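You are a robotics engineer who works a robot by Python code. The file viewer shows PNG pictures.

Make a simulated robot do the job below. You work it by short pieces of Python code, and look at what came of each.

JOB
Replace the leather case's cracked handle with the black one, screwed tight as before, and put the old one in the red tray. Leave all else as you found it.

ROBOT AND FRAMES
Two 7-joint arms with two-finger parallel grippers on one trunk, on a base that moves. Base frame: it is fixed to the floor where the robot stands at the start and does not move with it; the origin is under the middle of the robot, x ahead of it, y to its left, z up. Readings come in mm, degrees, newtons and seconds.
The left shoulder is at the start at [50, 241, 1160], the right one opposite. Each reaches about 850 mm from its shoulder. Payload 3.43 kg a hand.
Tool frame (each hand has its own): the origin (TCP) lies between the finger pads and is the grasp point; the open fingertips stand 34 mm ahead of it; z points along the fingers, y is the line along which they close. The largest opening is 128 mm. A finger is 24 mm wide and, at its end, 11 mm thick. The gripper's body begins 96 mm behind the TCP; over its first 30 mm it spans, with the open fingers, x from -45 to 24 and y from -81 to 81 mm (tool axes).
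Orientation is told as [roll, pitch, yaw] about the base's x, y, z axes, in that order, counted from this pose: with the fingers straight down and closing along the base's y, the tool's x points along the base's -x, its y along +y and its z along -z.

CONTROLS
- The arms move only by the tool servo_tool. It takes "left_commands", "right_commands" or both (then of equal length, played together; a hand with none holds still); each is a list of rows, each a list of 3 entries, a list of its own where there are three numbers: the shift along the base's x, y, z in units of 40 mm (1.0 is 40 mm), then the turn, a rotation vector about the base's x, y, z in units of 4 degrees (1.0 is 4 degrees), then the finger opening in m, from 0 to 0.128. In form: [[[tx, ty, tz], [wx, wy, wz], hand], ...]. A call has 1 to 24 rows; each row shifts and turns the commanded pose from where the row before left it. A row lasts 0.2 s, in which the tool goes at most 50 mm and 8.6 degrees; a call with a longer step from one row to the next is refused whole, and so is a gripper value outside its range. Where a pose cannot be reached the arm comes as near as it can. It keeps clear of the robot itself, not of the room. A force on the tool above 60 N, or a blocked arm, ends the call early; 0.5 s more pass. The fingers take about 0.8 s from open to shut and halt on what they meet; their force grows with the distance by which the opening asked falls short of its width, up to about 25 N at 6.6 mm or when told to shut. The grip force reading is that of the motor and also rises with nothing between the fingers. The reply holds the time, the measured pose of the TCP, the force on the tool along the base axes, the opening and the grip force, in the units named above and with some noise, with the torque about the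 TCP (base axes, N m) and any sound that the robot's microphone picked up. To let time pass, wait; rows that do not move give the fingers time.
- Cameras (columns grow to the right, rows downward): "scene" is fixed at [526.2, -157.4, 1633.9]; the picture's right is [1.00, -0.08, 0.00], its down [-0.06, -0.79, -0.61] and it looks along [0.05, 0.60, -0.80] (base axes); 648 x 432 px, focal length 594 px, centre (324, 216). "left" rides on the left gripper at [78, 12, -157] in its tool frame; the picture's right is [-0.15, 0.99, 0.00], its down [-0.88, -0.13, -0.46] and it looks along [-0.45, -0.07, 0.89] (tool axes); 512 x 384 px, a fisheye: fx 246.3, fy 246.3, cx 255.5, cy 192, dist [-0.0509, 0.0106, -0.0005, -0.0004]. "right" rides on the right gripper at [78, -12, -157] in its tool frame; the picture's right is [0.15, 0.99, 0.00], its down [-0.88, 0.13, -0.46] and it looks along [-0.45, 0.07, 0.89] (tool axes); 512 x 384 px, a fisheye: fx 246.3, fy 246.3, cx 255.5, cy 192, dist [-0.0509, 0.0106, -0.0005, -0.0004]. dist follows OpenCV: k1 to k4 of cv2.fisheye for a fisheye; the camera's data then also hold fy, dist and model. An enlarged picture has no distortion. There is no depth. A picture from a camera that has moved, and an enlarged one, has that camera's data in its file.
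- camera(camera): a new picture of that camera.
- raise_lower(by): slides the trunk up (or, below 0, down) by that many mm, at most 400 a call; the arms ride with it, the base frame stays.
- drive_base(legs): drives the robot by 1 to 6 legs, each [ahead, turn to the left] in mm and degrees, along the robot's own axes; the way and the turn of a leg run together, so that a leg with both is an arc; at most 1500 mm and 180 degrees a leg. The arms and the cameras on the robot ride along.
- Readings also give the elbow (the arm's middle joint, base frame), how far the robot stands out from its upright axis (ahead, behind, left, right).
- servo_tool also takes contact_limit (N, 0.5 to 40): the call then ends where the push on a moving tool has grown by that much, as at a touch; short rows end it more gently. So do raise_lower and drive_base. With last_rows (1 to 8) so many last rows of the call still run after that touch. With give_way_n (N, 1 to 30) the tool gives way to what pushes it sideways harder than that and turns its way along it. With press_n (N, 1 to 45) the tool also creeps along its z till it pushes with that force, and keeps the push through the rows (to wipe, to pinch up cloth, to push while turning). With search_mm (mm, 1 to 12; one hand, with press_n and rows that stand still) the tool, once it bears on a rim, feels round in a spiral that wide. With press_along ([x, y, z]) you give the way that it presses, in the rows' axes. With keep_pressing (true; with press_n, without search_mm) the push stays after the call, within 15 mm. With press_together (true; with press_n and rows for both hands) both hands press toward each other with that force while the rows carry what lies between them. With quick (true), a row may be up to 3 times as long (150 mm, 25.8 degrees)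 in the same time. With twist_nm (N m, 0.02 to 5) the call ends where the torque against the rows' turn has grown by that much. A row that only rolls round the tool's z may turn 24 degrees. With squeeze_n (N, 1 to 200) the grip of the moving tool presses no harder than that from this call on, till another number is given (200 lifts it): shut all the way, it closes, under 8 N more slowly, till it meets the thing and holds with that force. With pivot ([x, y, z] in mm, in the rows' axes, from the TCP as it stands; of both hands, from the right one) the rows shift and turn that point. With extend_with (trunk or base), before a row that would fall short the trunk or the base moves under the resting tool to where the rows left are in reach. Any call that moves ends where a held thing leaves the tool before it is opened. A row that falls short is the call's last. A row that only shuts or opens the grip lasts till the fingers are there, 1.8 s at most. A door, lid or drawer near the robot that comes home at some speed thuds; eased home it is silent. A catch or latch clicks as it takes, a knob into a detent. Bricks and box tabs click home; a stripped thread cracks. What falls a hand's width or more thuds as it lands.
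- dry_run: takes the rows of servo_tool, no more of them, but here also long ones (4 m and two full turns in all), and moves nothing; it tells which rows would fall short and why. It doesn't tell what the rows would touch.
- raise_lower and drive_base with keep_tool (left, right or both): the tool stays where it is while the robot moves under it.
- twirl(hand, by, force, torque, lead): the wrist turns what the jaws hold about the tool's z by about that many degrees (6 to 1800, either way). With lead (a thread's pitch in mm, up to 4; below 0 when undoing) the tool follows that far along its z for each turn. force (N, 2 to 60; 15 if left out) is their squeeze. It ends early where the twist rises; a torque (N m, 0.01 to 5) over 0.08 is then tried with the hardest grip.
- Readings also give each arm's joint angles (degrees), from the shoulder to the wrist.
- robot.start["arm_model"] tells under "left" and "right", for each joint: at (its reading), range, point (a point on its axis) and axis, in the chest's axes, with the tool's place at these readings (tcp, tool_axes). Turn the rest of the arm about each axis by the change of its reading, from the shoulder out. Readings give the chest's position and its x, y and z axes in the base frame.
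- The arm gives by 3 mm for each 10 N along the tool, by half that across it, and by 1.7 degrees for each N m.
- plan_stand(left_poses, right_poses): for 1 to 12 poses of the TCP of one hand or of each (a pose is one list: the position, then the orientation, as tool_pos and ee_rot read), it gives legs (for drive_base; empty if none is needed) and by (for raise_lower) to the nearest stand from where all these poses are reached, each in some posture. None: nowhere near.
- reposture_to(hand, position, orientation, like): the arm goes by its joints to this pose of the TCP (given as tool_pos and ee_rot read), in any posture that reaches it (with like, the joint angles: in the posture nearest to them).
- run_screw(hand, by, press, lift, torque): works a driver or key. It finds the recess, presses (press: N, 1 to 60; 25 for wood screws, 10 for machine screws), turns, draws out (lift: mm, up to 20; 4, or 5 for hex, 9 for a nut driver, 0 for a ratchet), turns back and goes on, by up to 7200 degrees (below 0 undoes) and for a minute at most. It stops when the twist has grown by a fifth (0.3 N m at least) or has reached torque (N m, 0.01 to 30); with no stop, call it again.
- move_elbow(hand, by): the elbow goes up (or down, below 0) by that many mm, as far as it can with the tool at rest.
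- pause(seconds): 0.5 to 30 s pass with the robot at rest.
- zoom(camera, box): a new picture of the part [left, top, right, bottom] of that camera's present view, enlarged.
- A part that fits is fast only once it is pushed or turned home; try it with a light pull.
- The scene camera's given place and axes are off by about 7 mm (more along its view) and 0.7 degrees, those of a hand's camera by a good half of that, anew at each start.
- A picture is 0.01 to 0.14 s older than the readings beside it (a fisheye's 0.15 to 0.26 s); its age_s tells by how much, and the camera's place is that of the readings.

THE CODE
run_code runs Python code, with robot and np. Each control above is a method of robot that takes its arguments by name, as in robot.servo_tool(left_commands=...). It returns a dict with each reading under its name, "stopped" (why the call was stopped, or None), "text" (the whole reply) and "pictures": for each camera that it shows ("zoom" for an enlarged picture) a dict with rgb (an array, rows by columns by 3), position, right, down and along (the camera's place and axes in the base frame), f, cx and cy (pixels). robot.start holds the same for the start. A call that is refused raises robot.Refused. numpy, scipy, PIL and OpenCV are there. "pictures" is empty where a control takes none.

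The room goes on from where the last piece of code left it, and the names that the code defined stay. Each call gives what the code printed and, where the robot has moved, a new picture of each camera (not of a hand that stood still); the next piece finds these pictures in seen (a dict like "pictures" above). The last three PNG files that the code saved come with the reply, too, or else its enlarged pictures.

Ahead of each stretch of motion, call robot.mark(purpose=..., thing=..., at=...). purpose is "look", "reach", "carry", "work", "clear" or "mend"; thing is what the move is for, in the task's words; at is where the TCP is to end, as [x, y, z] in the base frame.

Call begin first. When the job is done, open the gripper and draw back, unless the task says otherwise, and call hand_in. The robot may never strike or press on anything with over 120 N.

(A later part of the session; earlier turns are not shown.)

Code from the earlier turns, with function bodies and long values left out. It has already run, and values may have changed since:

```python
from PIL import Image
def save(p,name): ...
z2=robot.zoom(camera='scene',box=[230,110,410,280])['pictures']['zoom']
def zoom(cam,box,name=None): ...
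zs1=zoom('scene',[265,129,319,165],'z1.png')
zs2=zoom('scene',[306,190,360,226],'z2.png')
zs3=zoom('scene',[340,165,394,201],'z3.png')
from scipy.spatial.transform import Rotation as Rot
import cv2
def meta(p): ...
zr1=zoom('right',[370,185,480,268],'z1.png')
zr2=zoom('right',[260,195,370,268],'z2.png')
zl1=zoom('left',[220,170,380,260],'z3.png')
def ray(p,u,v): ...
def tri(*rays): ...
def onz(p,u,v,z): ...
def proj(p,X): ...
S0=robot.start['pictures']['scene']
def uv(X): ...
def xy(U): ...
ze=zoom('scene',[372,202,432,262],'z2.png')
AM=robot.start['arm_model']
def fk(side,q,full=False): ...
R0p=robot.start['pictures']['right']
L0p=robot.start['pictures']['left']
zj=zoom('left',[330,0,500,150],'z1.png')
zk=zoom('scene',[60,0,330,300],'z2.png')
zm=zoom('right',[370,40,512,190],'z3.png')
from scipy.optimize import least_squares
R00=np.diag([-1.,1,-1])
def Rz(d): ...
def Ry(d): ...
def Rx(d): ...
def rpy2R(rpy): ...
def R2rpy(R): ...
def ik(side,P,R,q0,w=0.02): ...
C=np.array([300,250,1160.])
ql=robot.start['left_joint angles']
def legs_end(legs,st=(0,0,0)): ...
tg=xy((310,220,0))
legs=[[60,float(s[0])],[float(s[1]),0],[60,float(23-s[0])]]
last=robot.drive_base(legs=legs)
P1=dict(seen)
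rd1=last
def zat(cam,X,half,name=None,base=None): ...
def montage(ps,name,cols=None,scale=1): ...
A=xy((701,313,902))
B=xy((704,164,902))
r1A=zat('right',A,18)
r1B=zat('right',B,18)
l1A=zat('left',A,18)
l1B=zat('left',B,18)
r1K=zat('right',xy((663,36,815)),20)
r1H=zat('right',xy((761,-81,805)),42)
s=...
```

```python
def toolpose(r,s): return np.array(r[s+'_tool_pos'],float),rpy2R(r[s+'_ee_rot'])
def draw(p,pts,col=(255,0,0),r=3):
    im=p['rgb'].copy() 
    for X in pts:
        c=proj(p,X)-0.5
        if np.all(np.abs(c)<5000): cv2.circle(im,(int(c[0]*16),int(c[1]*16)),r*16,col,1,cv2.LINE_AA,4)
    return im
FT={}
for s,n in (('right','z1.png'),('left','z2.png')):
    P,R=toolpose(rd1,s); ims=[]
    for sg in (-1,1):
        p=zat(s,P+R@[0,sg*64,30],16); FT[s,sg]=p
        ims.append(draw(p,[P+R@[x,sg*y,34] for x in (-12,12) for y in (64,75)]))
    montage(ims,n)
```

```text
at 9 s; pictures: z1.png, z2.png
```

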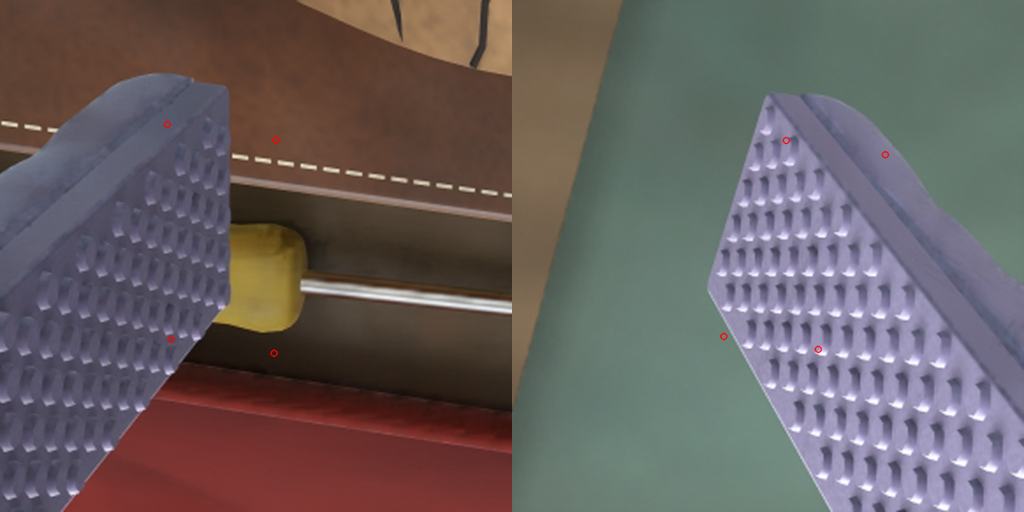

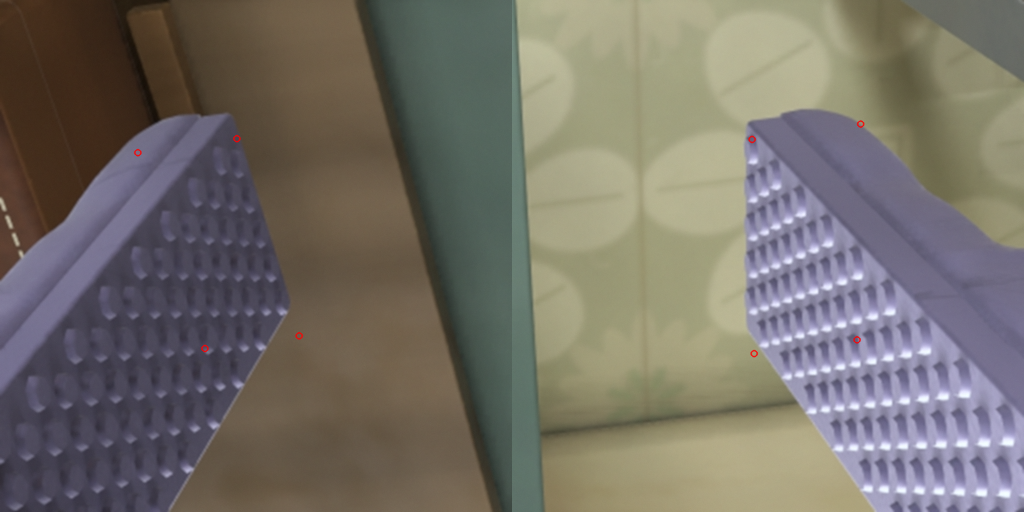

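```python
def projN(p,X):
    d=np.array(X,float)-p['position']; x=d@p['right'];y=d@p['down'];z=d@p['along']
    if p.get('model')=='fisheye':
        r=np.hypot(x,y); th=np.arctan2(r,z); k=p['dist']
        td=th*(1+k[0]*th**2+k[1]*th**4+k[2]*th**6+k[3]*th**8)
        return np.stack([p['cx']+p['f']*td*x/r,p['cy']+p['f']*td*y/r],-1)
    return np.stack([p['cx']+p['f']*x/z,p['cy']+p['f']*y/z],-1)
EU=xy((1,0,0));EV=xy((0,1,0));EZ=np.array([0,0,1.])
def ortho(p,X,half=12,res=0.1,er=None,ed=None):
    er=-EV if er is None else er; ed=-EU if ed is None else ed
    hx,hy=(half,half) if np.isscalar(half) else half
    nx=int(round(hx/res)); ny=int(round(hy/res))
    gx,gy=np.meshgrid(np.arange(-nx,nx+1)*res,np.arange(-ny,ny+1)*res)
    W=np.array(X)+gx[...,None]*er+gy[...,None]*ed
    c=(projN(p,W)-0.5).astype(np.float32)
    return cv2.remap(p['rgb'],c[...,0],c[...,1],cv2.INTER_CUBIC)
# pictures per station
r1={'A':r1A,'B':r1B,'K1':r1K,'K2':r1K,'s1':r1K,'s4':r1A}
l1={'A':l1A,'B':l1B,'s2':l1B}
LM0={'s1':(658,116,884),'s2':(756,116,884),'s3':(658,352,884),'s4':(756,352,884),'K1':(663,10,815),'K2':(663,47,815),'H1':(686,-98,805),'H2':(835,-78,805)}
LM0={k:xy(v) for k,v in LM0.items()}
for k in ('s2','s3','H1','H2'): r1[k]=zat('right',LM0[k],16)
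for k in ('s1','s3','s4','H1','H2'): l1[k]=zat('left',LM0[k],16)
montage([r1[k] for k in ('s2','s3','H1','H2')],'z1.png',2)
montage([l1[k] for k in ('s1','s3','H1','H2')],'z2.png',2)
sc={'A':zs1,'B':zs2}
for k in ('s1','s2','K1','H1','H2'): sc[k]=zat('scene',LM0[k]+(10*EV if k=='K1' else 0),24)
montage([sc[k] for k in ('s1','s2','K1','H1','H2')],'z3.png',2)
```

```text
at 9 s; pictures: z1.png, z2.png, z3.png
```

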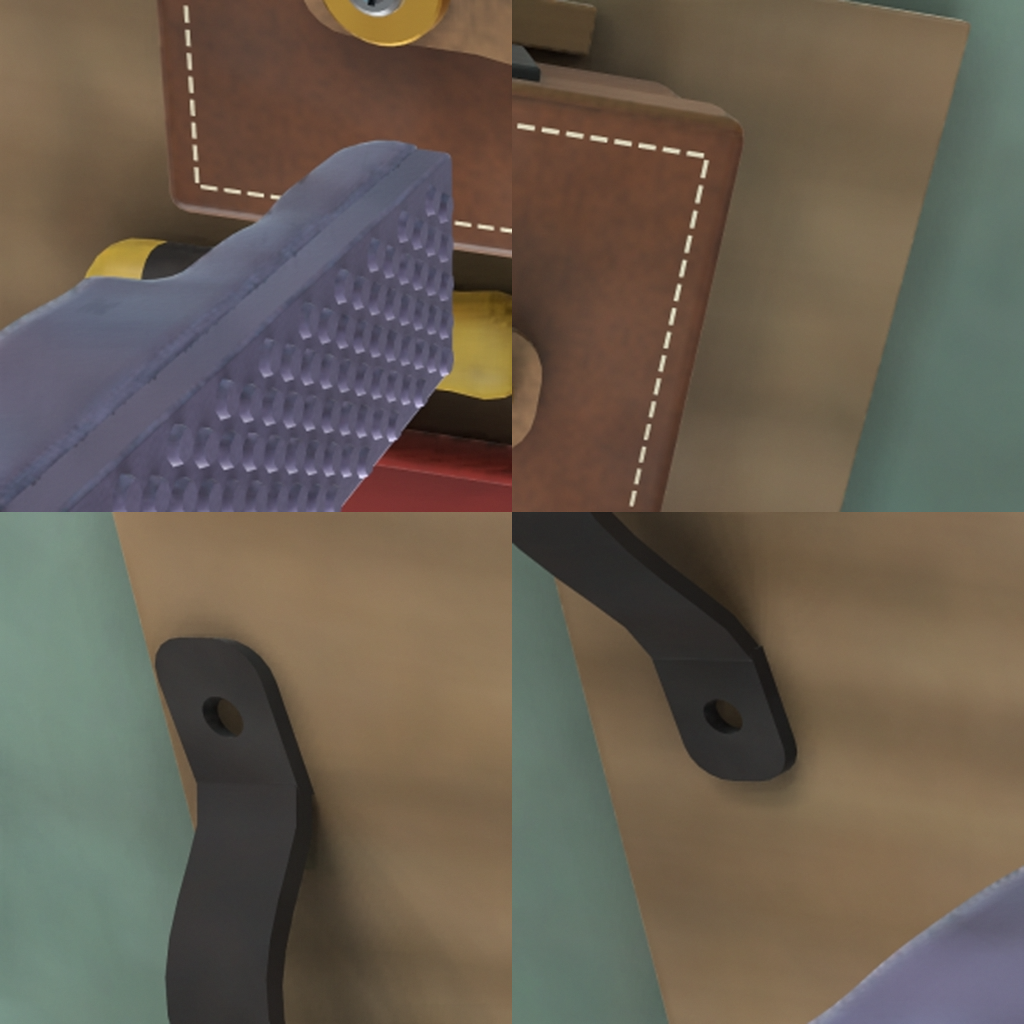

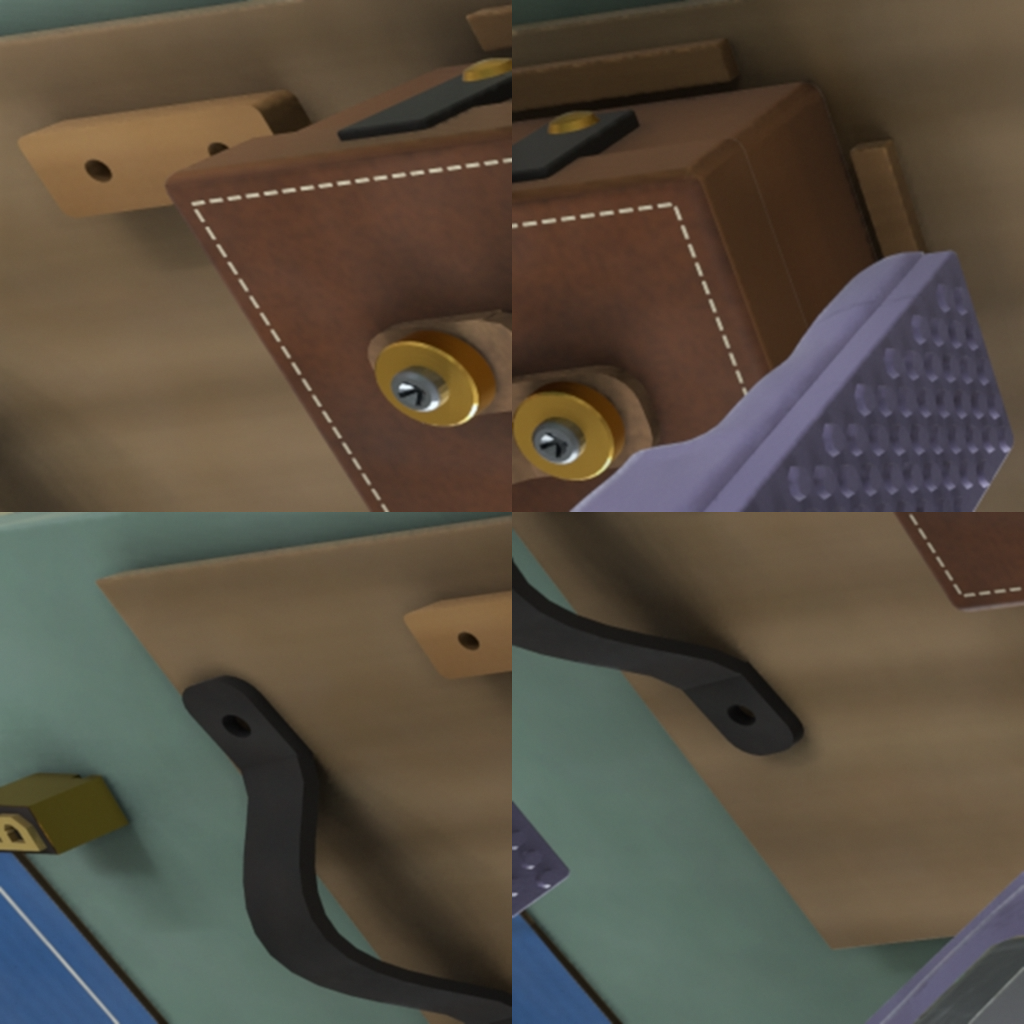

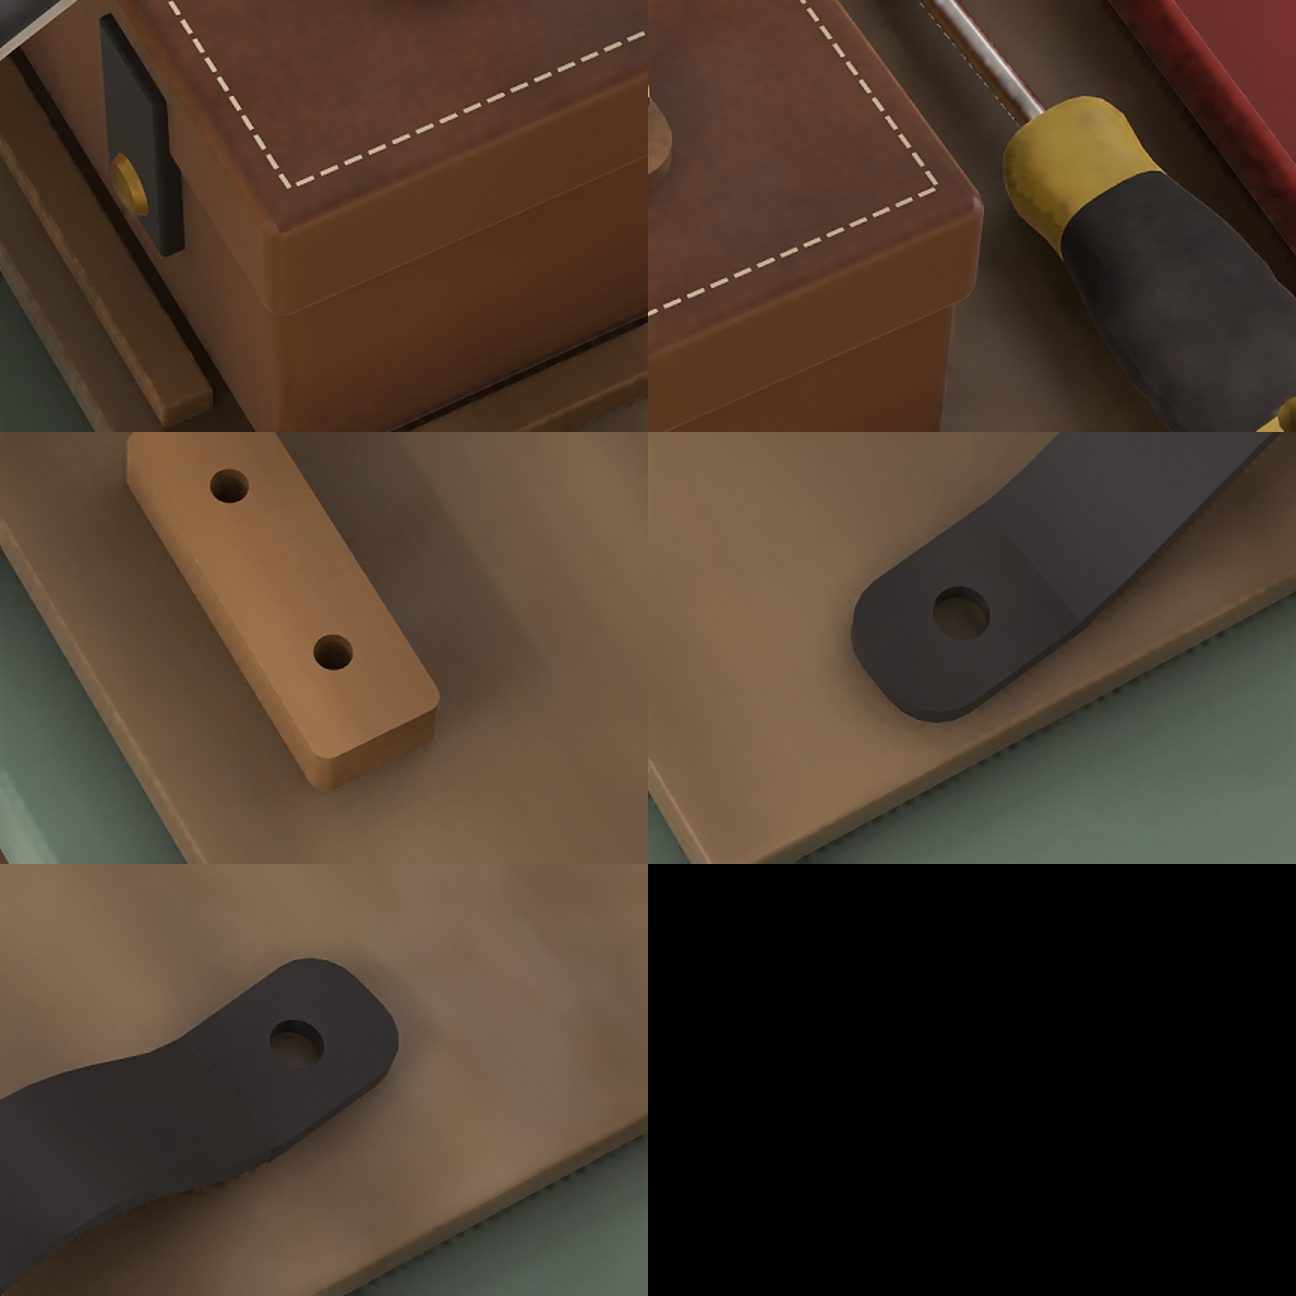

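```python
def camR(p):
    M=np.stack([p['right'],p['down'],p['along']],1); U,_,V=np.linalg.svd(M); return U@V
def _nom(sg):
    al=np.array([-0.4495,sg*0.0670,0.8908]); r=np.array([sg*0.1477,0.9890,0]); al/=np.linalg.norm(al); r-=al*(al@r); r/=np.linalg.norm(r)
    return np.stack([r,np.cross(al,r),al],1)
NOM={'right':(np.array([78,-12,-157.]),_nom(1)),'left':(np.array([78,12,-157.]),_nom(-1))}
ST={}; OBS=[]; FOBS=[]; LM={}; SAMEZ=[('s1','s2'),('s1','s3'),('s1','s4'),('K1','K2'),('H1','H2'),('WA','WB')]
CAL={'left':np.zeros(6),'right':np.zeros(6),'scene':np.zeros(6)}
def camdir(p,u,v):
    o,d=ray(p,u,v); return np.linalg.solve(np.stack([p['right'],p['down'],p['along']],1),d)
def add_station(name,side,rd,pic):
    P1_,R1_=toolpose(rd,side); R2_=camR(pic)@NOM[side][1].T; P2_=pic['position']-R2_@NOM[side][0]
    Rm=Rot.from_matrix([R1_,R2_]).mean().as_matrix()
    ST[name]=dict(side=side,P=(P1_+P2_)/2,R=Rm,d=np.zeros(6),rd=rd,Pr=P1_,Pc=P2_)
def rv(v): return Rot.from_rotvec(np.radians(v)).as_matrix()
def st_tool(name,d=None):
    s=ST[name]; d=s['d'] if d is None else d
    return s['P']+d[:3],rv(d[3:])@s['R']
def st_cam(name,d=None,c=None):
    if name=='scene':
        c=CAL['scene'] if c is None else c
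        return S0['position']+c[:3],rv(c[3:])@camR(S0)
    side=ST[name]['side']; c=CAL[side] if c is None else c
    P,R=st_tool(name,d); return P+R@(NOM[side][0]+c[:3]),R@rv(c[3:])@NOM[side][1]
def fix(p,name):
    o,R=st_cam(name); q=dict(p); q.update(position=o,right=R[:,0],down=R[:,1],along=R[:,2]); return q
def ob(st,lm,p,u,v,sig=1.0):
    global OBS
    d=camdir(p,u,v); OBS[:]=[o for o in OBS if not(o[0]==st and o[1]==lm)]
    OBS.append((st,lm,d[:2]/d[2],p['f']/sig))
def fob(side,p,u,v,X,sig=2.0):
    d=camdir(p,u,v); FOBS.append((side,np.array(X,float),d[:2]/d[2],p['f']/sig))
def ba(verbose=True):
    sts=list(ST); lms=sorted({o[1] for o in OBS})
    for l in lms:
        if l not in LM:
            rs=[]
            for o in OBS:
                if o[1]==l:
                    c,R=st_cam(o[0]); d=R@np.r_[o[2],1]; rs.append((c,d/np.linalg.norm(d)))
            LM[l]=tri(*rs)[0]
    x0=np.concatenate([CAL['left'],CAL['right'],CAL['scene']]+[ST[s]['d'] for s in sts]+[LM[l] for l in lms])
    def un(x):
        cal={'left':x[:6],'right':x[6:12],'scene':x[12:18]}
        ds={s:x[18+6*i:24+6*i] for i,s in enumerate(sts)}; k=18+6*len(sts)
        return cal,ds,{l:x[k+3*i:k+3*i+3] for i,l in enumerate(lms)}
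    def f(x):
        cal,ds,L=un(x); r=[]
        cams={s:st_cam(s,ds[s],cal[ST[s]['side']]) for s in sts}; cams['scene']=st_cam('scene',None,cal['scene'])
        for s,l,n,w in OBS:
            o,R=cams[s]; c=R.T@(L[l]-o); r.append((c[:2]/c[2]-n)*w)
        mt={s:(NOM[s][0]+cal[s][:3],rv(cal[s][3:])@NOM[s][1]) for s in NOM}
        for s,X,n,w in FOBS:
            c=mt[s][1].T@(X-mt[s][0]); r.append((c[:2]/c[2]-n)*w)
        for s in ('left','right'): r.append(cal[s]/[3,3,3,.3,.3,.3])
        r.append(cal['scene']/[6,6,6,.5,.5,.5])
        for s in sts: r.append(ds[s]/[.55,.55,.55,.06,.06,.06])
        r.append([(L[a][2]-L[b][2])/0.15 for a,b in SAMEZ if a in L and b in L])
        r.append(np.concatenate([(L[l]-LM[l])/200 for l in lms]))
        return np.concatenate(r)
    s=least_squares(f,x0,method='lm'); cal,ds,L=un(s.x)
    CAL.update(cal); LM.update(L)
    for k in sts: ST[k]['d']=ds[k]
    if verbose:
        sd=np.sqrt(np.diag(np.linalg.inv(s.jac.T@s.jac))); cs,dd,Ls=un(sd)
        print('cost',round(2*s.cost,1),'dof',len(s.fun)-len(s.x)-3*len(lms))
        for k in cal: print(k,cal[k],'+-',cs[k])
        for l in lms: print(l,uv(L[l]),'+-',Ls[l])
        for k in sts[-6:]: print(k,ds[k])
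        for i,o in enumerate(OBS+FOBS):
            e=s.fun[2*i:2*i+2]
            if np.abs(e).max()>2: print(' res',o[0],o[1],e)
add_station('r0','right',robot.start,R0p); add_station('l0','left',robot.start,L0p)
add_station('r1','right',rd1,P1['right']); add_station('l1','left',rd1,P1['left'])
for a in [('WA',zs1,326.5,198.5),('WB',zs2,332.7,194),('s1',sc['s1'],290.5,187),('s2',sc['s2'],938-648,186),('K1',sc['K1'],333.3,652.3-432),('K2',sc['K1'],229.5,486-432),('H1',sc['H1'],961.5-648,613-432),('H2',sc['H2'],297,1044-864),('s3',z2,164,87),('s4',z2,292,39)]: ob('scene',*a)
for a in [('WA',r1A,174.5,185),('WB',r1B,171,169),('s4',r1A,326.5,429.5),('s1',r1K,448,236),('K1',r1K,117.5,182),('K2',r1K,291.5,210),('s2',r1['s2'],198,187),('s3',r1['s3'],707.5-512,156),('H1',r1['H1'],223,717-512),('H2',r1['H2'],723-512,716.5-512)]: ob('r1',*a)
for a in [('WA',l1A,185.5,215,1.5),('WB',l1B,197,200,1.5),('s2',l1B,691-512,363),('s1',l1['s1'],193,204),('K1',l1['s1'],97.7,170.5),('s3',l1['s3'],674.5-512,205),('H1',l1['H1'],236.5,726-512),('H2',l1['H2'],741-512,715-512)]: ob('l1',*a)
for a in [('K1',zr2,282.5,244),('H1',zr2,94,302),('s3',zr1,301,190),('s4',zr1,277,274)]: ob('r0',*a)
for a in [('K1',zl1,79,320.5),('K2',zl1,115,303)]: ob('l0',*a)
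for s,sg,a,b in [('right',-1,(228,86),(230,306)),('right',1,(256,93),(195.5,290)),('left',-1,(232,113.5),(290.5,311)),('left',1,(235,121),(234.5,330))]:
    fob(s,FT[s,sg],*a,(12,sg*64,34)); fob(s,FT[s,sg],*b,(-12,sg*64,34))
ba()
```

```text
cost 35.4 dof 60
left [-3.52  1.46 -1.62  0.14 -0.15 -0.32] +- [0.38 0.37 0.35 0.09 0.1  0.07]
right [-4.77  3.65  2.9  -0.09 -0.12  0.02] +- [0.4  0.33 0.34 0.08 0.11 0.06]
scene [-3.39  3.14 -5.44 -0.29  0.39 -0.53] +- [2.44 1.93 2.34 0.15 0.15 0.09]
H1 [675.42 -96.94 813.42] +- [0.94 0.75 0.93]
H2 [820.35 -77.61 813.4 ] +- [1.1  0.76 0.94]
K1 [654.49  12.03 820.82] +- [0.81 0.63 0.85]
K2 [654.3   48.16 820.8 ] +- [0.79 0.61 0.85]
WA [693.38 298.96 904.45] +- [0.61 0.48 0.74]
WB [694.03 152.55 904.45] +- [0.67 0.51 0.74]
s1 [646.39 112.41 894.09] +- [0.66 0.54 0.73]
s2 [742.33 112.88 894.12] +- [0.75 0.55 0.74]
s3 [645.29 338.88 894.13] +- [0.56 0.46 0.73]
s4 [741.36 339.56 894.08] +- [0.66 0.59 0.74]
r0 [ 0.22  0.13  0.11  0.03 -0.01 -0.04]
l0 [-0.16  0.03 -0.13  0.    0.02  0.  ]
r1 [ 0.09 -0.48 -0.07 -0.04 -0.01  0.03]
l1 [-0.13  0.29  0.13 -0.01 -0.02  0.01]
at 9 s; pictures: none, as the robot has not moved
```

```python
rD=zat('right',xy((800,165,822)),55); rT=zat('right',xy((885,170,822)),55)
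lD=zat('left',xy((800,110,822)),22); rTip=zat('right',xy((800,255,822)),16)
montage([rD,rT,lD,rTip],'z1.png',2)
print('neck',tri(ray(fix(sc['s2'],'scene'),1036-648,116),ray(fix(FT['right',-1],'r1'),302,283)))
print(uv(tri(ray(fix(sc['s2'],'scene'),1036-648,116),ray(fix(FT['right',-1],'r1'),302,283))[0]))
```

```text
neck (array([673.84, 454.6 , 826.34]), [0.22, 0.22])
[796.79 160.74 826.34]
at 9 s; pictures: z1.png
```

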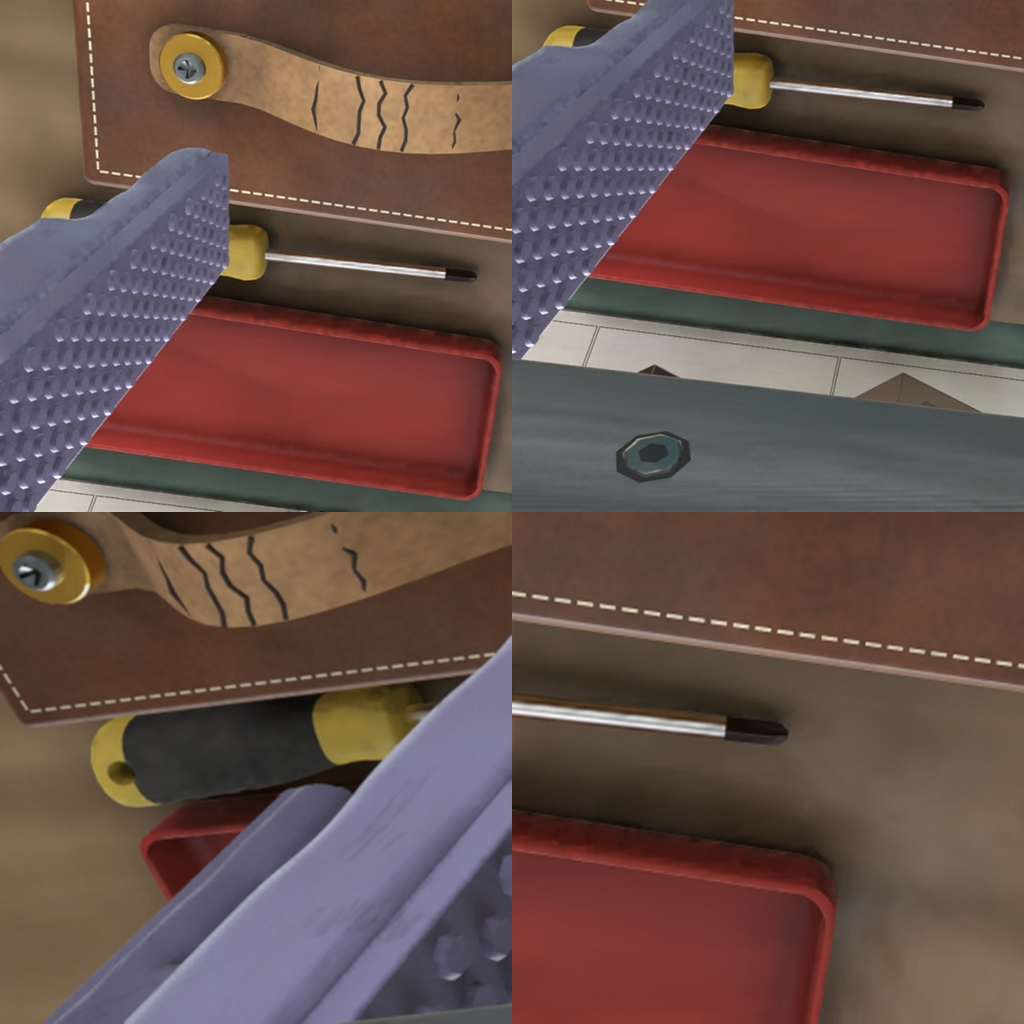

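```python
def T2(*a):
    X,e=tri(*[ray(fix(p,s),u,v) for s,p,u,v in a]); return uv(X),e
tip=T2(('scene',zs3,183,102),('r1',rTip,789-512,734-512)); print('tip',tip)
print('black start',T2(('scene',zs3,234,167),('r1',rTip,726-512,728.5-512)))
print('hang hole',T2(('scene',ze,409,290),('l1',lD,121,773-512)))
print('tray corner near-left',T2(('scene',z2,450,112),('r1',rTip,833-512,903-512)))
print('tray corner near-right',T2(('scene',ze,556,318),('l1',lD,141,845-512)))
print('tray far-left',T2(('scene',z2,552,78),('r1',rT,985-512,327)))
print('crack',T2(('scene',z2,313,172),('r1',rD,316,80)),T2(('scene',z2,293,152),('r1',rD,358,78)))
print('head top A',T2(('scene',zs1,324.5,175),('r1',r1A,175,191),('l1',l1A,174,221)))
print('head top B',T2(('scene',zs2,332,169),('r1',r1B,162.5,174),('l1',l1B,182,208)))
neck=xy((796.8,160.7,826.3)); tp=xy(tip[0]); dd=(tp-neck)/np.linalg.norm(tp-neck); print(uv(dd))
def grid(im,res,step=10,col=(0,255,255)):
    im=im.copy(); h,w=im.shape[:2]; cy,cx=h//2,w//2; ov=im.copy()
    for k in range(-100,101):
        x=int(round(cx+k*step/res)); y=int(round(cy+k*step/res))
        c=(255,0,0) if k==0 else col
        if 0<=x<w: cv2.line(ov,(x,0),(x,h),c,1)
        if 0<=y<h: cv2.line(ov,(0,y),(w,y),c,1)
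    return cv2.addWeighted(im,0.65,ov,0.35,0)
ims=[]
for s,p in (('scene',ze),('l1',lD),('r1',rD)):
    q=fix(p,s); c=neck-50*dd; n=np.cross(c-q['position'],dd); n/=np.linalg.norm(n)
    ims.append(grid(ortho(q,c,(70,30),0.15,er=dd,ed=n),0.15)); print(uv(n))
montage(ims,'z1.png',1)
```

```text
tip (array([797.74, 262.17, 814.6 ]), [0.06, 0.06])
black start (array([797.73, 246.25, 816.18]), [0.32, 0.32])
hang hole (array([797.12,  71.44, 840.24]), [0.08, 0.08])
tray corner near-left (array([836.41, 279.19, 830.23]), [0.25, 0.25])
tray corner near-right (array([828.87,  54.95, 831.43]), [2.2, 2.2])
tray far-left (array([922.42, 277.43, 824.97]), [0.46, 0.46])
crack (array([687.52, 201.23, 925.19]), [0.47, 0.47]) (array([682.44, 216.55, 931.52]), [0.29, 0.29])
head top A (array([693.08, 298.85, 909.17]), [0.21, 0.31, 0.52])
head top B (array([693.84, 152.74, 909.28]), [0.28, 0.14, 0.34])
[ 0.01  0.99 -0.11]
[0.9  0.04 0.44]
[0.89 0.04 0.46]
[0.92 0.04 0.39]
at 9 s; pictures: z1.png
```

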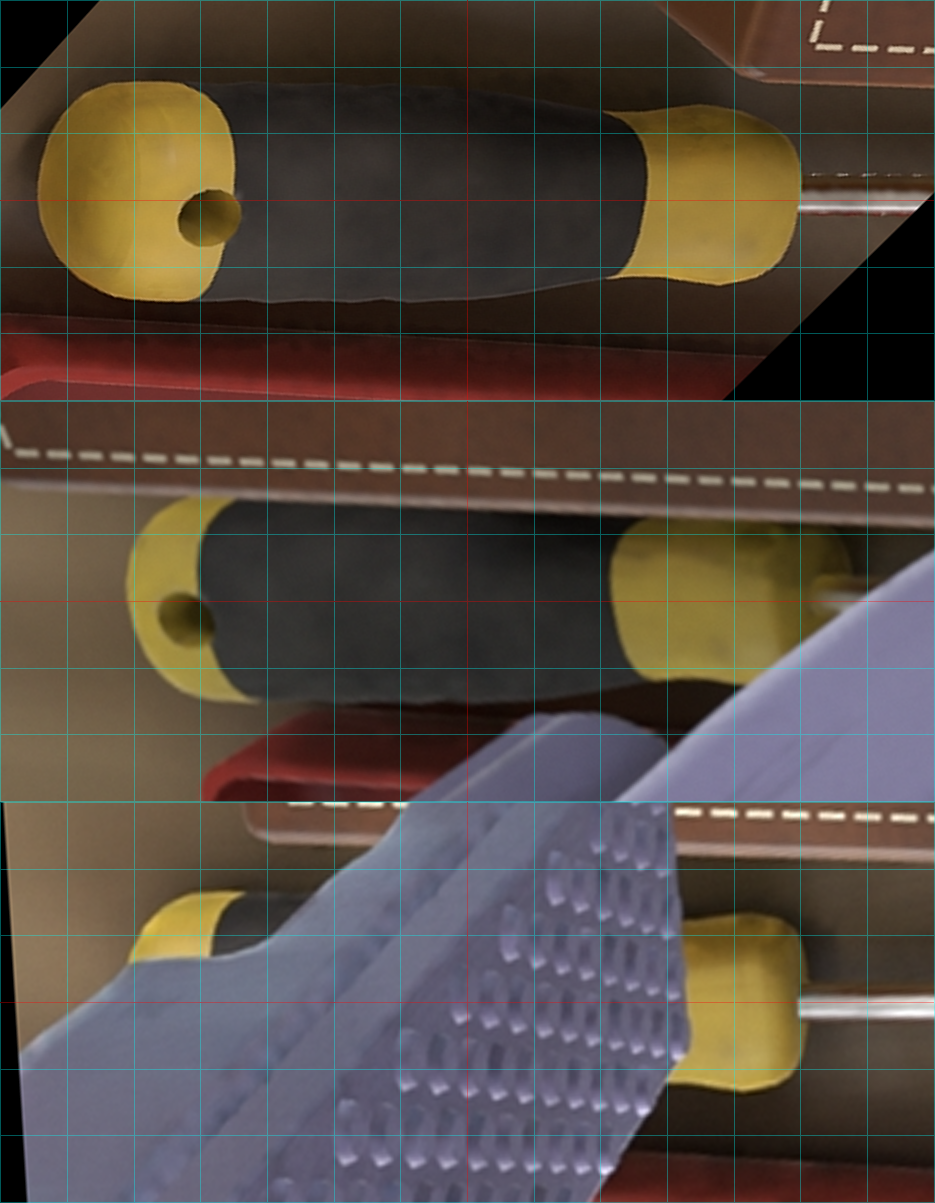

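```python
from scipy.spatial.transform import Slerp
YAW0=22.88
def Rw(yaw): return Rz(YAW0+yaw)@R00
GAP={'left':128.,'right':128.}; EST={}
def cur(side):
    return EST[side] if side in EST else toolpose(last,side)
def plan(side,wps,v=42,w=7.8,sm=3,start=None):
    # wps: (P,R,gap[,speed]) ; None keeps the value before
    P,R=start or cur(side); Ps=[np.array(P,float)];Rs=[R];Gs=[GAP[side]];T=[0]
    for wp in wps:
        p=Ps[-1] if wp[0] is None else np.array(wp[0],float); r=Rs[-1] if wp[1] is None else wp[1]; g=Gs[-1] if wp[2] is None else wp[2]
        vv=wp[3] if len(wp)>3 else v
        T.append(T[-1]+max(np.linalg.norm(p-Ps[-1])/vv,np.degrees(Rot.from_matrix(r@Rs[-1].T).magnitude())/w,abs(g-Gs[-1])/40,1e-3))
        Ps.append(p);Rs.append(r);Gs.append(g)
    n=int(np.ceil(T[-1]-1e-6)); T=np.array(T)*n/T[-1]; T[-1]=n; sl=Slerp(T,Rot.from_matrix(Rs)); Ps=np.array(Ps)
    out=[]
    for k in range(0,n+sm):
        ts=np.clip(np.arange(k-sm+1,k+1),0,n).astype(float)
        out.append((np.array([np.interp(ts,T,Ps[:,i]).mean() for i in range(3)]),sl(ts).mean().as_matrix(),float(np.interp(ts,T,Gs).mean())))
    rows=[]
    for a,b in zip(out[:-1],out[1:]):
        rows.append([[float(x) for x in (b[0]-a[0])/40],[float(x) for x in np.degrees(Rot.from_matrix(b[1]@a[1].T).as_rotvec())/4],min(0.128,max(0,round(b[2]/1000,5)))])
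    return rows,out
def show(r,sides=('left','right')):
    print('t',r['t'],'stopped:',r['stopped'])
    for s in sides:
        print(' ',s,'uv',uv(r[s+'_tool_pos']),'rot',r[s+'_ee_rot'],'F',r.get(s+'_mean force',r[s+'_contact_force']),'M',r[s+'_moment'],'gap',r[s+'_finger_gap'],r[s+'_gripper_force'],'q',r[s+'_joint angles'])
def run(left=None,right=None,quiet=False,**kw):
    global last
    cmd={k:list(v) for k,v in (('left',left),('right',right)) if v}
    n=max(len(v) for v in cmd.values())
    for k,v in cmd.items(): v+=[[[0,0,0],[0,0,0],v[-1][2]]]*(n-len(v))
    for i in range(0,n,24):
        last=robot.servo_tool(**{k+'_commands':v[i:i+24] for k,v in cmd.items()},**kw)
        for k,v in cmd.items(): GAP[k]=v[i:i+24][-1][2]*1000; EST.pop(k,None)
        if last['stopped']: break
    if not quiet: show(last,list(cmd))
    return last
def move(side,wps,v=42,w=7.8,sm=3,hold=0,**kw):
    rows,_=plan(side,wps,v,w,sm); rows+=[[[0,0,0],[0,0,0],rows[-1][2]]]*hold
    return run(**{side:rows},**kw)
def mark(purpose,thing,P): robot.mark(purpose=purpose,thing=thing,at=[round(float(a),1) for a in P])
Ppick=xy((797.2,143,846)); Rpick=Rw(-90.4)
rows,_=plan('right',[(xy((790,150,1000)),Rpick,40),(Ppick+[0,0,75],Rpick,38)])
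print(len(rows),robot.dry_run(right_commands=rows)['text'])
```

```text
16 every row is in reach
at 9 s; pictures: scene
```

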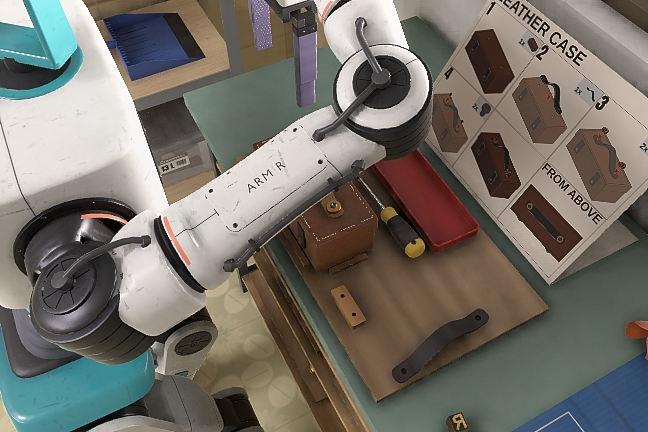

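```python
mark('reach','screwdriver',Ppick)
run(right=rows); print(last['text']); print(last['pictures'].keys())
```

```text
t 12.6 stopped: None
  right uv [796.57 144.15 920.6 ] rot [-0.2, -0.4, -67.5] F [0.3, 0.0, 0.1] M [-0.01, -0.01, 0.06] gap 39.0 0.0 q [98.2, 21.9, -101.8, 88.3, 97.9, -81.9, 155.5]
t: 12.6
left_tool_pos: [347.0, 737.8, 1143.7]
left_ee_rot: [0.0, -0.1, 23.0]
left_contact_force: [0.4, -0.7, -0.1]
left_moment: [0.0, -0.01, 0.02]
left_finger_gap: 127.8
left_gripper_force: 0.1
left_joint angles: [5.6, 122.9, 23.9, 119.9, -46.8, 95.8, -142.3]
left_elbow: [54.4, 801.6, 1334.7]
right_tool_pos: [680.0, 439.2, 920.6]
right_ee_rot: [-0.2, -0.4, -67.5]
right_contact_force: [0.3, 0.0, 0.1]
right_moment: [-0.01, -0.01, 0.06]
right_finger_gap: 39.0
right_gripper_force: 0.0
right_joint angles: [98.2, 21.9, -101.8, 88.3, 97.9, -81.9, 155.5]
right_elbow: [649.0, 144.6, 1199.6]
right joints allow a turn about the tool's z of: [20.0, -320.0]
trunk travel left (down, up): [-331.0, 70.0]
robot x, y, heading: [201.8, 321.6, 23.0]
stands out: [551.0, 280.0, 572.0, 404.0]
chest position: [203.5, 322.4, 1160.7]
chest axes: [[0.9205, 0.3908, -0.0001], [-0.3908, 0.9205, 0.0], [0.0001, 0.0, 1.0]]
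dict_keys([])
at 13 s; pictures: scene, right
```

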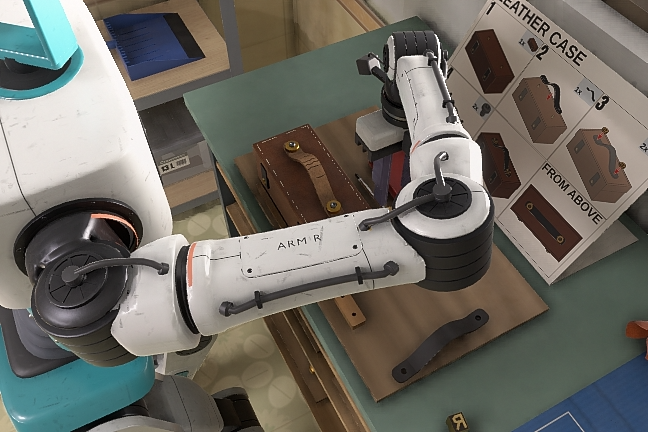

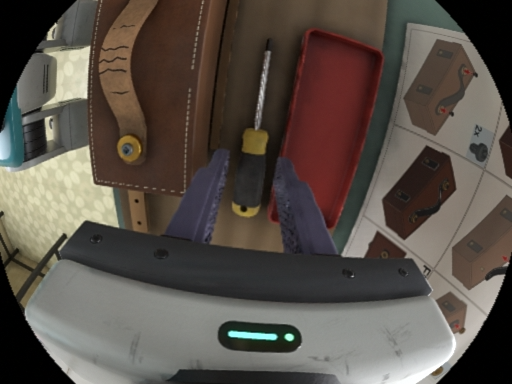

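```python
TPL={}
for k,h in (('s1',6),('s2',6),('s3',6),('s4',6),('K1',6),('K2',6),('H1',7),('H2',7)):
    TPL[k]=ortho(fix(r1[k],'r1'),LM[k],h-(1.5 if k[0]=='s' else 0),0.1)
def gray(im): return cv2.GaussianBlur(cv2.cvtColor(im,cv2.COLOR_RGB2GRAY).astype(np.float32),(0,0),1.0)
def match(q,X,tpl,srch=5):
    h=(tpl.shape[0]//2)*0.1; o=ortho(q,X,h+srch,0.1)
    m=cv2.matchTemplate(gray(o),gray(tpl),cv2.TM_CCOEFF_NORMED); _,sc_,_,(x,y)=cv2.minMaxLoc(m)
    if not(0<x<m.shape[1]-1 and 0<y<m.shape[0]-1): return None,0,o
    dx=0.5*(m[y,x-1]-m[y,x+1])/(m[y,x-1]-2*m[y,x]+m[y,x+1]); dy=0.5*(m[y-1,x]-m[y+1,x])/(m[y-1,x]-2*m[y,x]+m[y+1,x])
    c=m.shape[0]//2
    return X-EV*(x+dx-c)*0.1-EU*(y+dy-c)*0.1,sc_,o
PICS={}
def zs(name,X,half=16):
    if name=='scene': return zat('scene',X,half,base={'scene':fix(S0,'scene')})
    side=ST[name]['side']; return zat(side,X,half,base={side:fix(PICS[name],name)})
def station(name,side,keys=None,thr=0.8,solve=True):
    pic=robot.camera(camera=side)['pictures'][side]; PICS[name]=pic
    add_station(name,side,last,pic); out=[]
    for k in (keys if keys is not None else TPL):
        q=fix(pic,name); c=proj(q,LM[k]); d=LM[k]-q['position']
        if not(20<c[0]<492 and 16<c[1]<262) or d@q['along']/np.linalg.norm(d)<0.55: continue
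        try: z=zs(name,LM[k],16)
        except robot.Refused: continue
        qz=fix(z,name); X,s_,o=match(qz,LM[k],TPL[k])
        if X is not None and s_>thr:
            u,v=proj(qz,X); ob(name,k,z,u,v,1.0); out.append(f"{k}:{s_:.2f}{uv(X-LM[k])[:2]}")
    print(name,' '.join(out))
    if solve: locate(name)
def locate(name):
    obs=[o for o in OBS if o[0]==name and o[1] in LM]
    def f(d):
        o,R=st_cam(name,d); r=[d/[.55,.55,.55,.06,.06,.06]]
        for s,l,n,w in obs:
            c=R.T@(LM[l]-o); r.append((c[:2]/c[2]-n)*w)
        return np.concatenate(r)
    s=least_squares(f,np.zeros(6)); ST[name]['d']=s.x; P,R=st_tool(name); EST[ST[name]['side']]=(P,R)
    print(' loc d',s.x,'cost',round(2*s.cost,1),'n',len(obs),'TCP uv',uv(P),'rpy',R2rpy(Rz(-YAW0)@R))
station('r2','right',solve=False)
P,R=st_tool('r2')
f2=zs('r2',P+R@[0,0,30],40); d2=zs('r2',xy((797,205,820)),62); w2=zs('r2',LM['WB'],20); t2=zs('r2',xy((797.7,255,815)),16)
montage([f2,d2,w2,t2],'z1.png',2)
```

```text
r2 s1:0.83[2.85 2.31] s2:0.87[0.47 2.34] K1:0.99[1.72 3.26] K2:0.98[1.73 2.63]
at 13 s; pictures: z1.png
```

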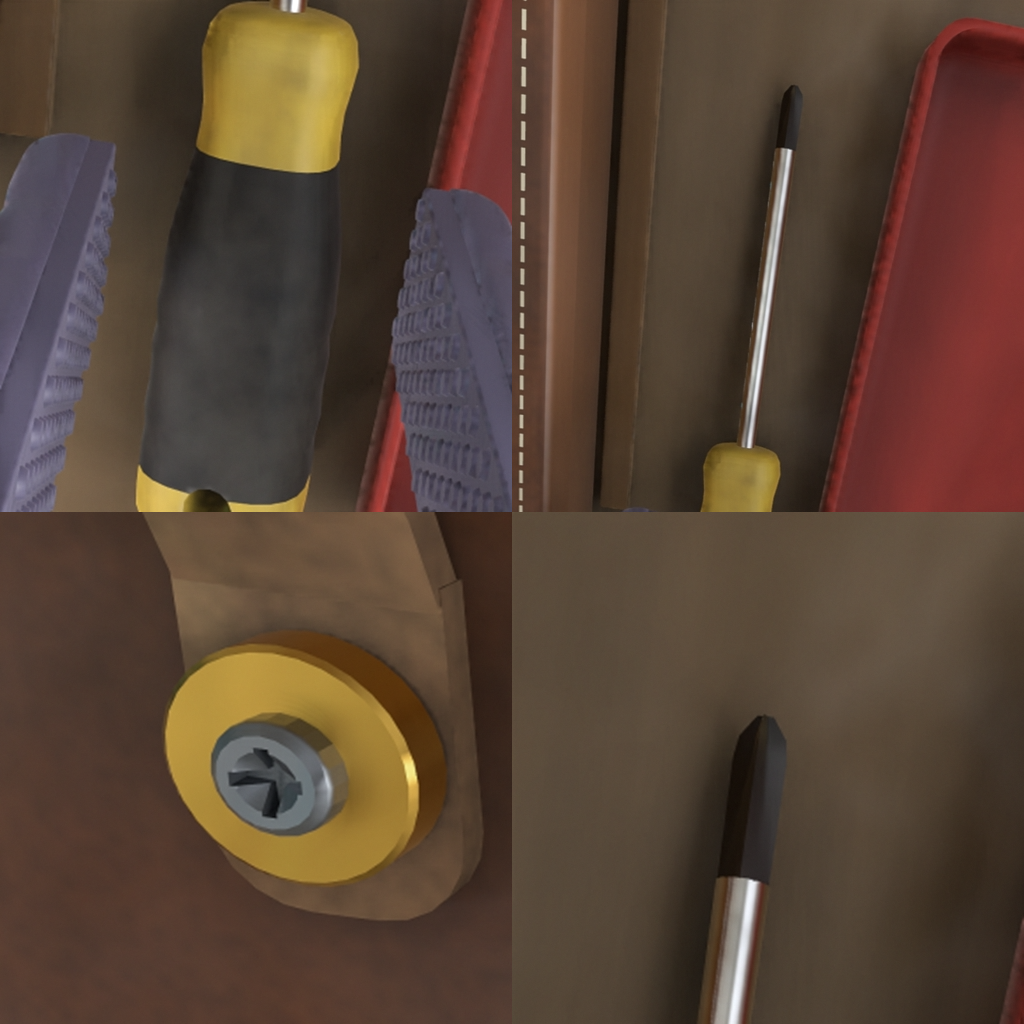

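```python
ob('r2','WB',w2,291,252,2.5)
fob('right',f2,115,142,(12,-19.5,34)); fob('right',f2,423,190,(12,19.5,34)); fob('right',f2,392,345,(-12,19.5,34),4)
ba()
print('tip',T2(('scene',zs3,183,102),('r1',rTip,789-512,734-512),('r2',t2,765-512,716-512)))
print('neck',T2(('r1',FT['right',-1],302,283),('r2',d2,746.5-512,446)))
print('hole',T2(('scene',ze,409,290),('l1',lD,121,773-512),('r2',f2,206,510)))
print('tray',T2(('scene',z2,450,112),('r1',rTip,833-512,903-512),('r2',d2,925-512,55)))
P,R=st_tool('r2'); print(uv(P),R2rpy(Rz(-YAW0)@R))
g2=zs('r2',xy((800,130,820)),70)
ims=[grid(ortho(fix(g2,'r2'),xy((797,143,z)),(70,50),0.2,er=EV,ed=EU),0.2) for z in (821,830)]
montage(ims,'z1.png',1)
```

```text
cost 80.0 dof 76
left [-3.78  1.4  -1.57  0.12 -0.08 -0.33] +- [0.34 0.33 0.35 0.08 0.09 0.07]
right [-4.84  3.89  2.87 -0.03 -0.09  0.01] +- [0.28 0.26 0.3  0.06 0.07 0.06]
scene [-2.51  1.81 -7.37 -0.22  0.42 -0.49] +- [2.37 1.77 2.14 0.14 0.14 0.08]
H1 [675.5  -97.21 811.85] +- [0.55 0.6  0.77]
H2 [820.5  -77.74 811.81] +- [0.65 0.61 0.78]
K1 [654.52  11.86 819.24] +- [0.46 0.49 0.67]
K2 [654.34  47.97 819.23] +- [0.45 0.46 0.67]
WA [693.46 299.13 902.83] +- [0.4  0.37 0.59]
WB [694.12 152.49 902.82] +- [0.4  0.38 0.58]
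s1 [646.58 112.14 892.41] +- [0.4  0.41 0.56]
s2 [742.34 112.82 892.52] +- [0.43 0.4  0.58]
s3 [645.29 339.09 892.48] +- [0.39 0.37 0.57]
s4 [741.5  339.84 892.4 ] +- [0.46 0.46 0.58]
r0 [ 0.1   0.01 -0.14  0.01  0.01 -0.05]
l0 [-0.26 -0.03 -0.19  0.    0.03 -0.  ]
r1 [ 0.13 -0.42 -1.02  0.03  0.03  0.05]
l1 [-0.4   0.74 -0.29  0.   -0.02  0.02]
r2 [ 0.45 -0.31  1.7  -0.05  0.04  0.  ]
 res right [ 12.  -19.5  34. ] [2.42 0.38]
 res right [12.  19.5 34. ] [-1.5  -2.11]
tip (array([797.51, 261.73, 813.59]), [0.17, 0.64, 0.78])
neck (array([798.9 , 159.66, 820.8 ]), [0.09, 0.09])
hole (array([797.04,  71.48, 838.66]), [0.28, 0.14, 0.37])
tray (array([831.89, 274.17, 834.39]), [1.74, 5.25, 6.03])
[797.24 142.94 922.08] [ -0.25  -0.41 -90.4 ]
at 13 s; pictures: z1.png
```

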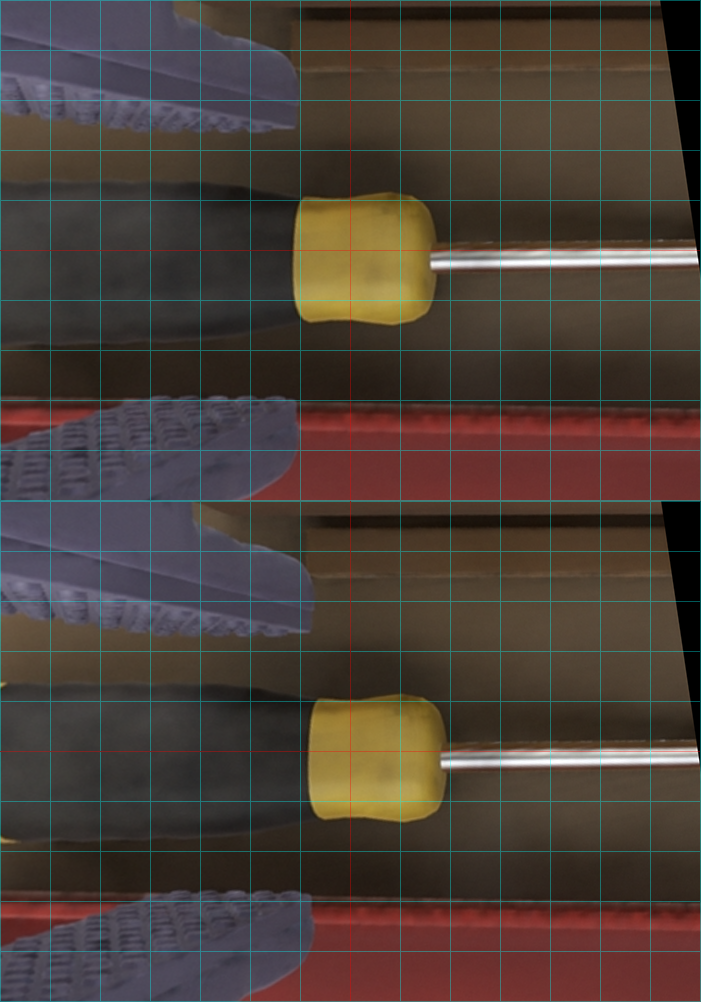

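```python
locate('r2')
Ppick=xy((797.6,143.5,844.5)); Rpick=Rw(-89.7)
move('right',[(Ppick+[0,0,28],Rpick,32)],v=25)
EST['right']=(Ppick+[0,0,28],Rpick)
r=move('right',[(Ppick,Rpick,32)],v=5,sm=1,contact_limit=4)
station('r3','right')
P,R=st_tool('r3'); f3=zs('r3',P+R@[0,0,30],45); save(f3,'z1.png')
```

```text
loc d [ 0.45 -0.31  1.7  -0.05  0.04  0.  ] cost 14.4 n 5 TCP uv [797.24 142.94 922.08] rpy [ -0.25  -0.41 -90.4 ]
t 13.8 stopped: None
  right uv [796.1  143.05 870.6 ] rot [0.1, 0.4, -66.6] F [-1.0, 0.2, 1.0] M [0.01, 0.01, 0.02] gap 32.0 0.1 q [93.0, 22.2, -103.7, 88.5, 93.2, -77.0, 155.3]
t 15.7 stopped: stopped in row 6 (right hand): the force on the tool changed by as much as was asked; the commanded pose now lies on the row's line, as far along as the tool got
  right uv [796.9  141.85 846.2 ] rot [0.1, 0.3, -66.6] F [-0.2, -0.9, 0.6] M [-0.04, -0.01, -0.02] gap 32.0 0.1 q [91.1, 21.6, -105.8, 87.5, 91.8, -74.2, 155.2]
r3 
 loc d [0. 0. 0. 0. 0. 0.] cost 0.0 n 0 TCP uv [795.93 141.72 845.78] rpy [  0.1    0.36 -89.57]
at 16 s; pictures: scene, right, z1.png
```

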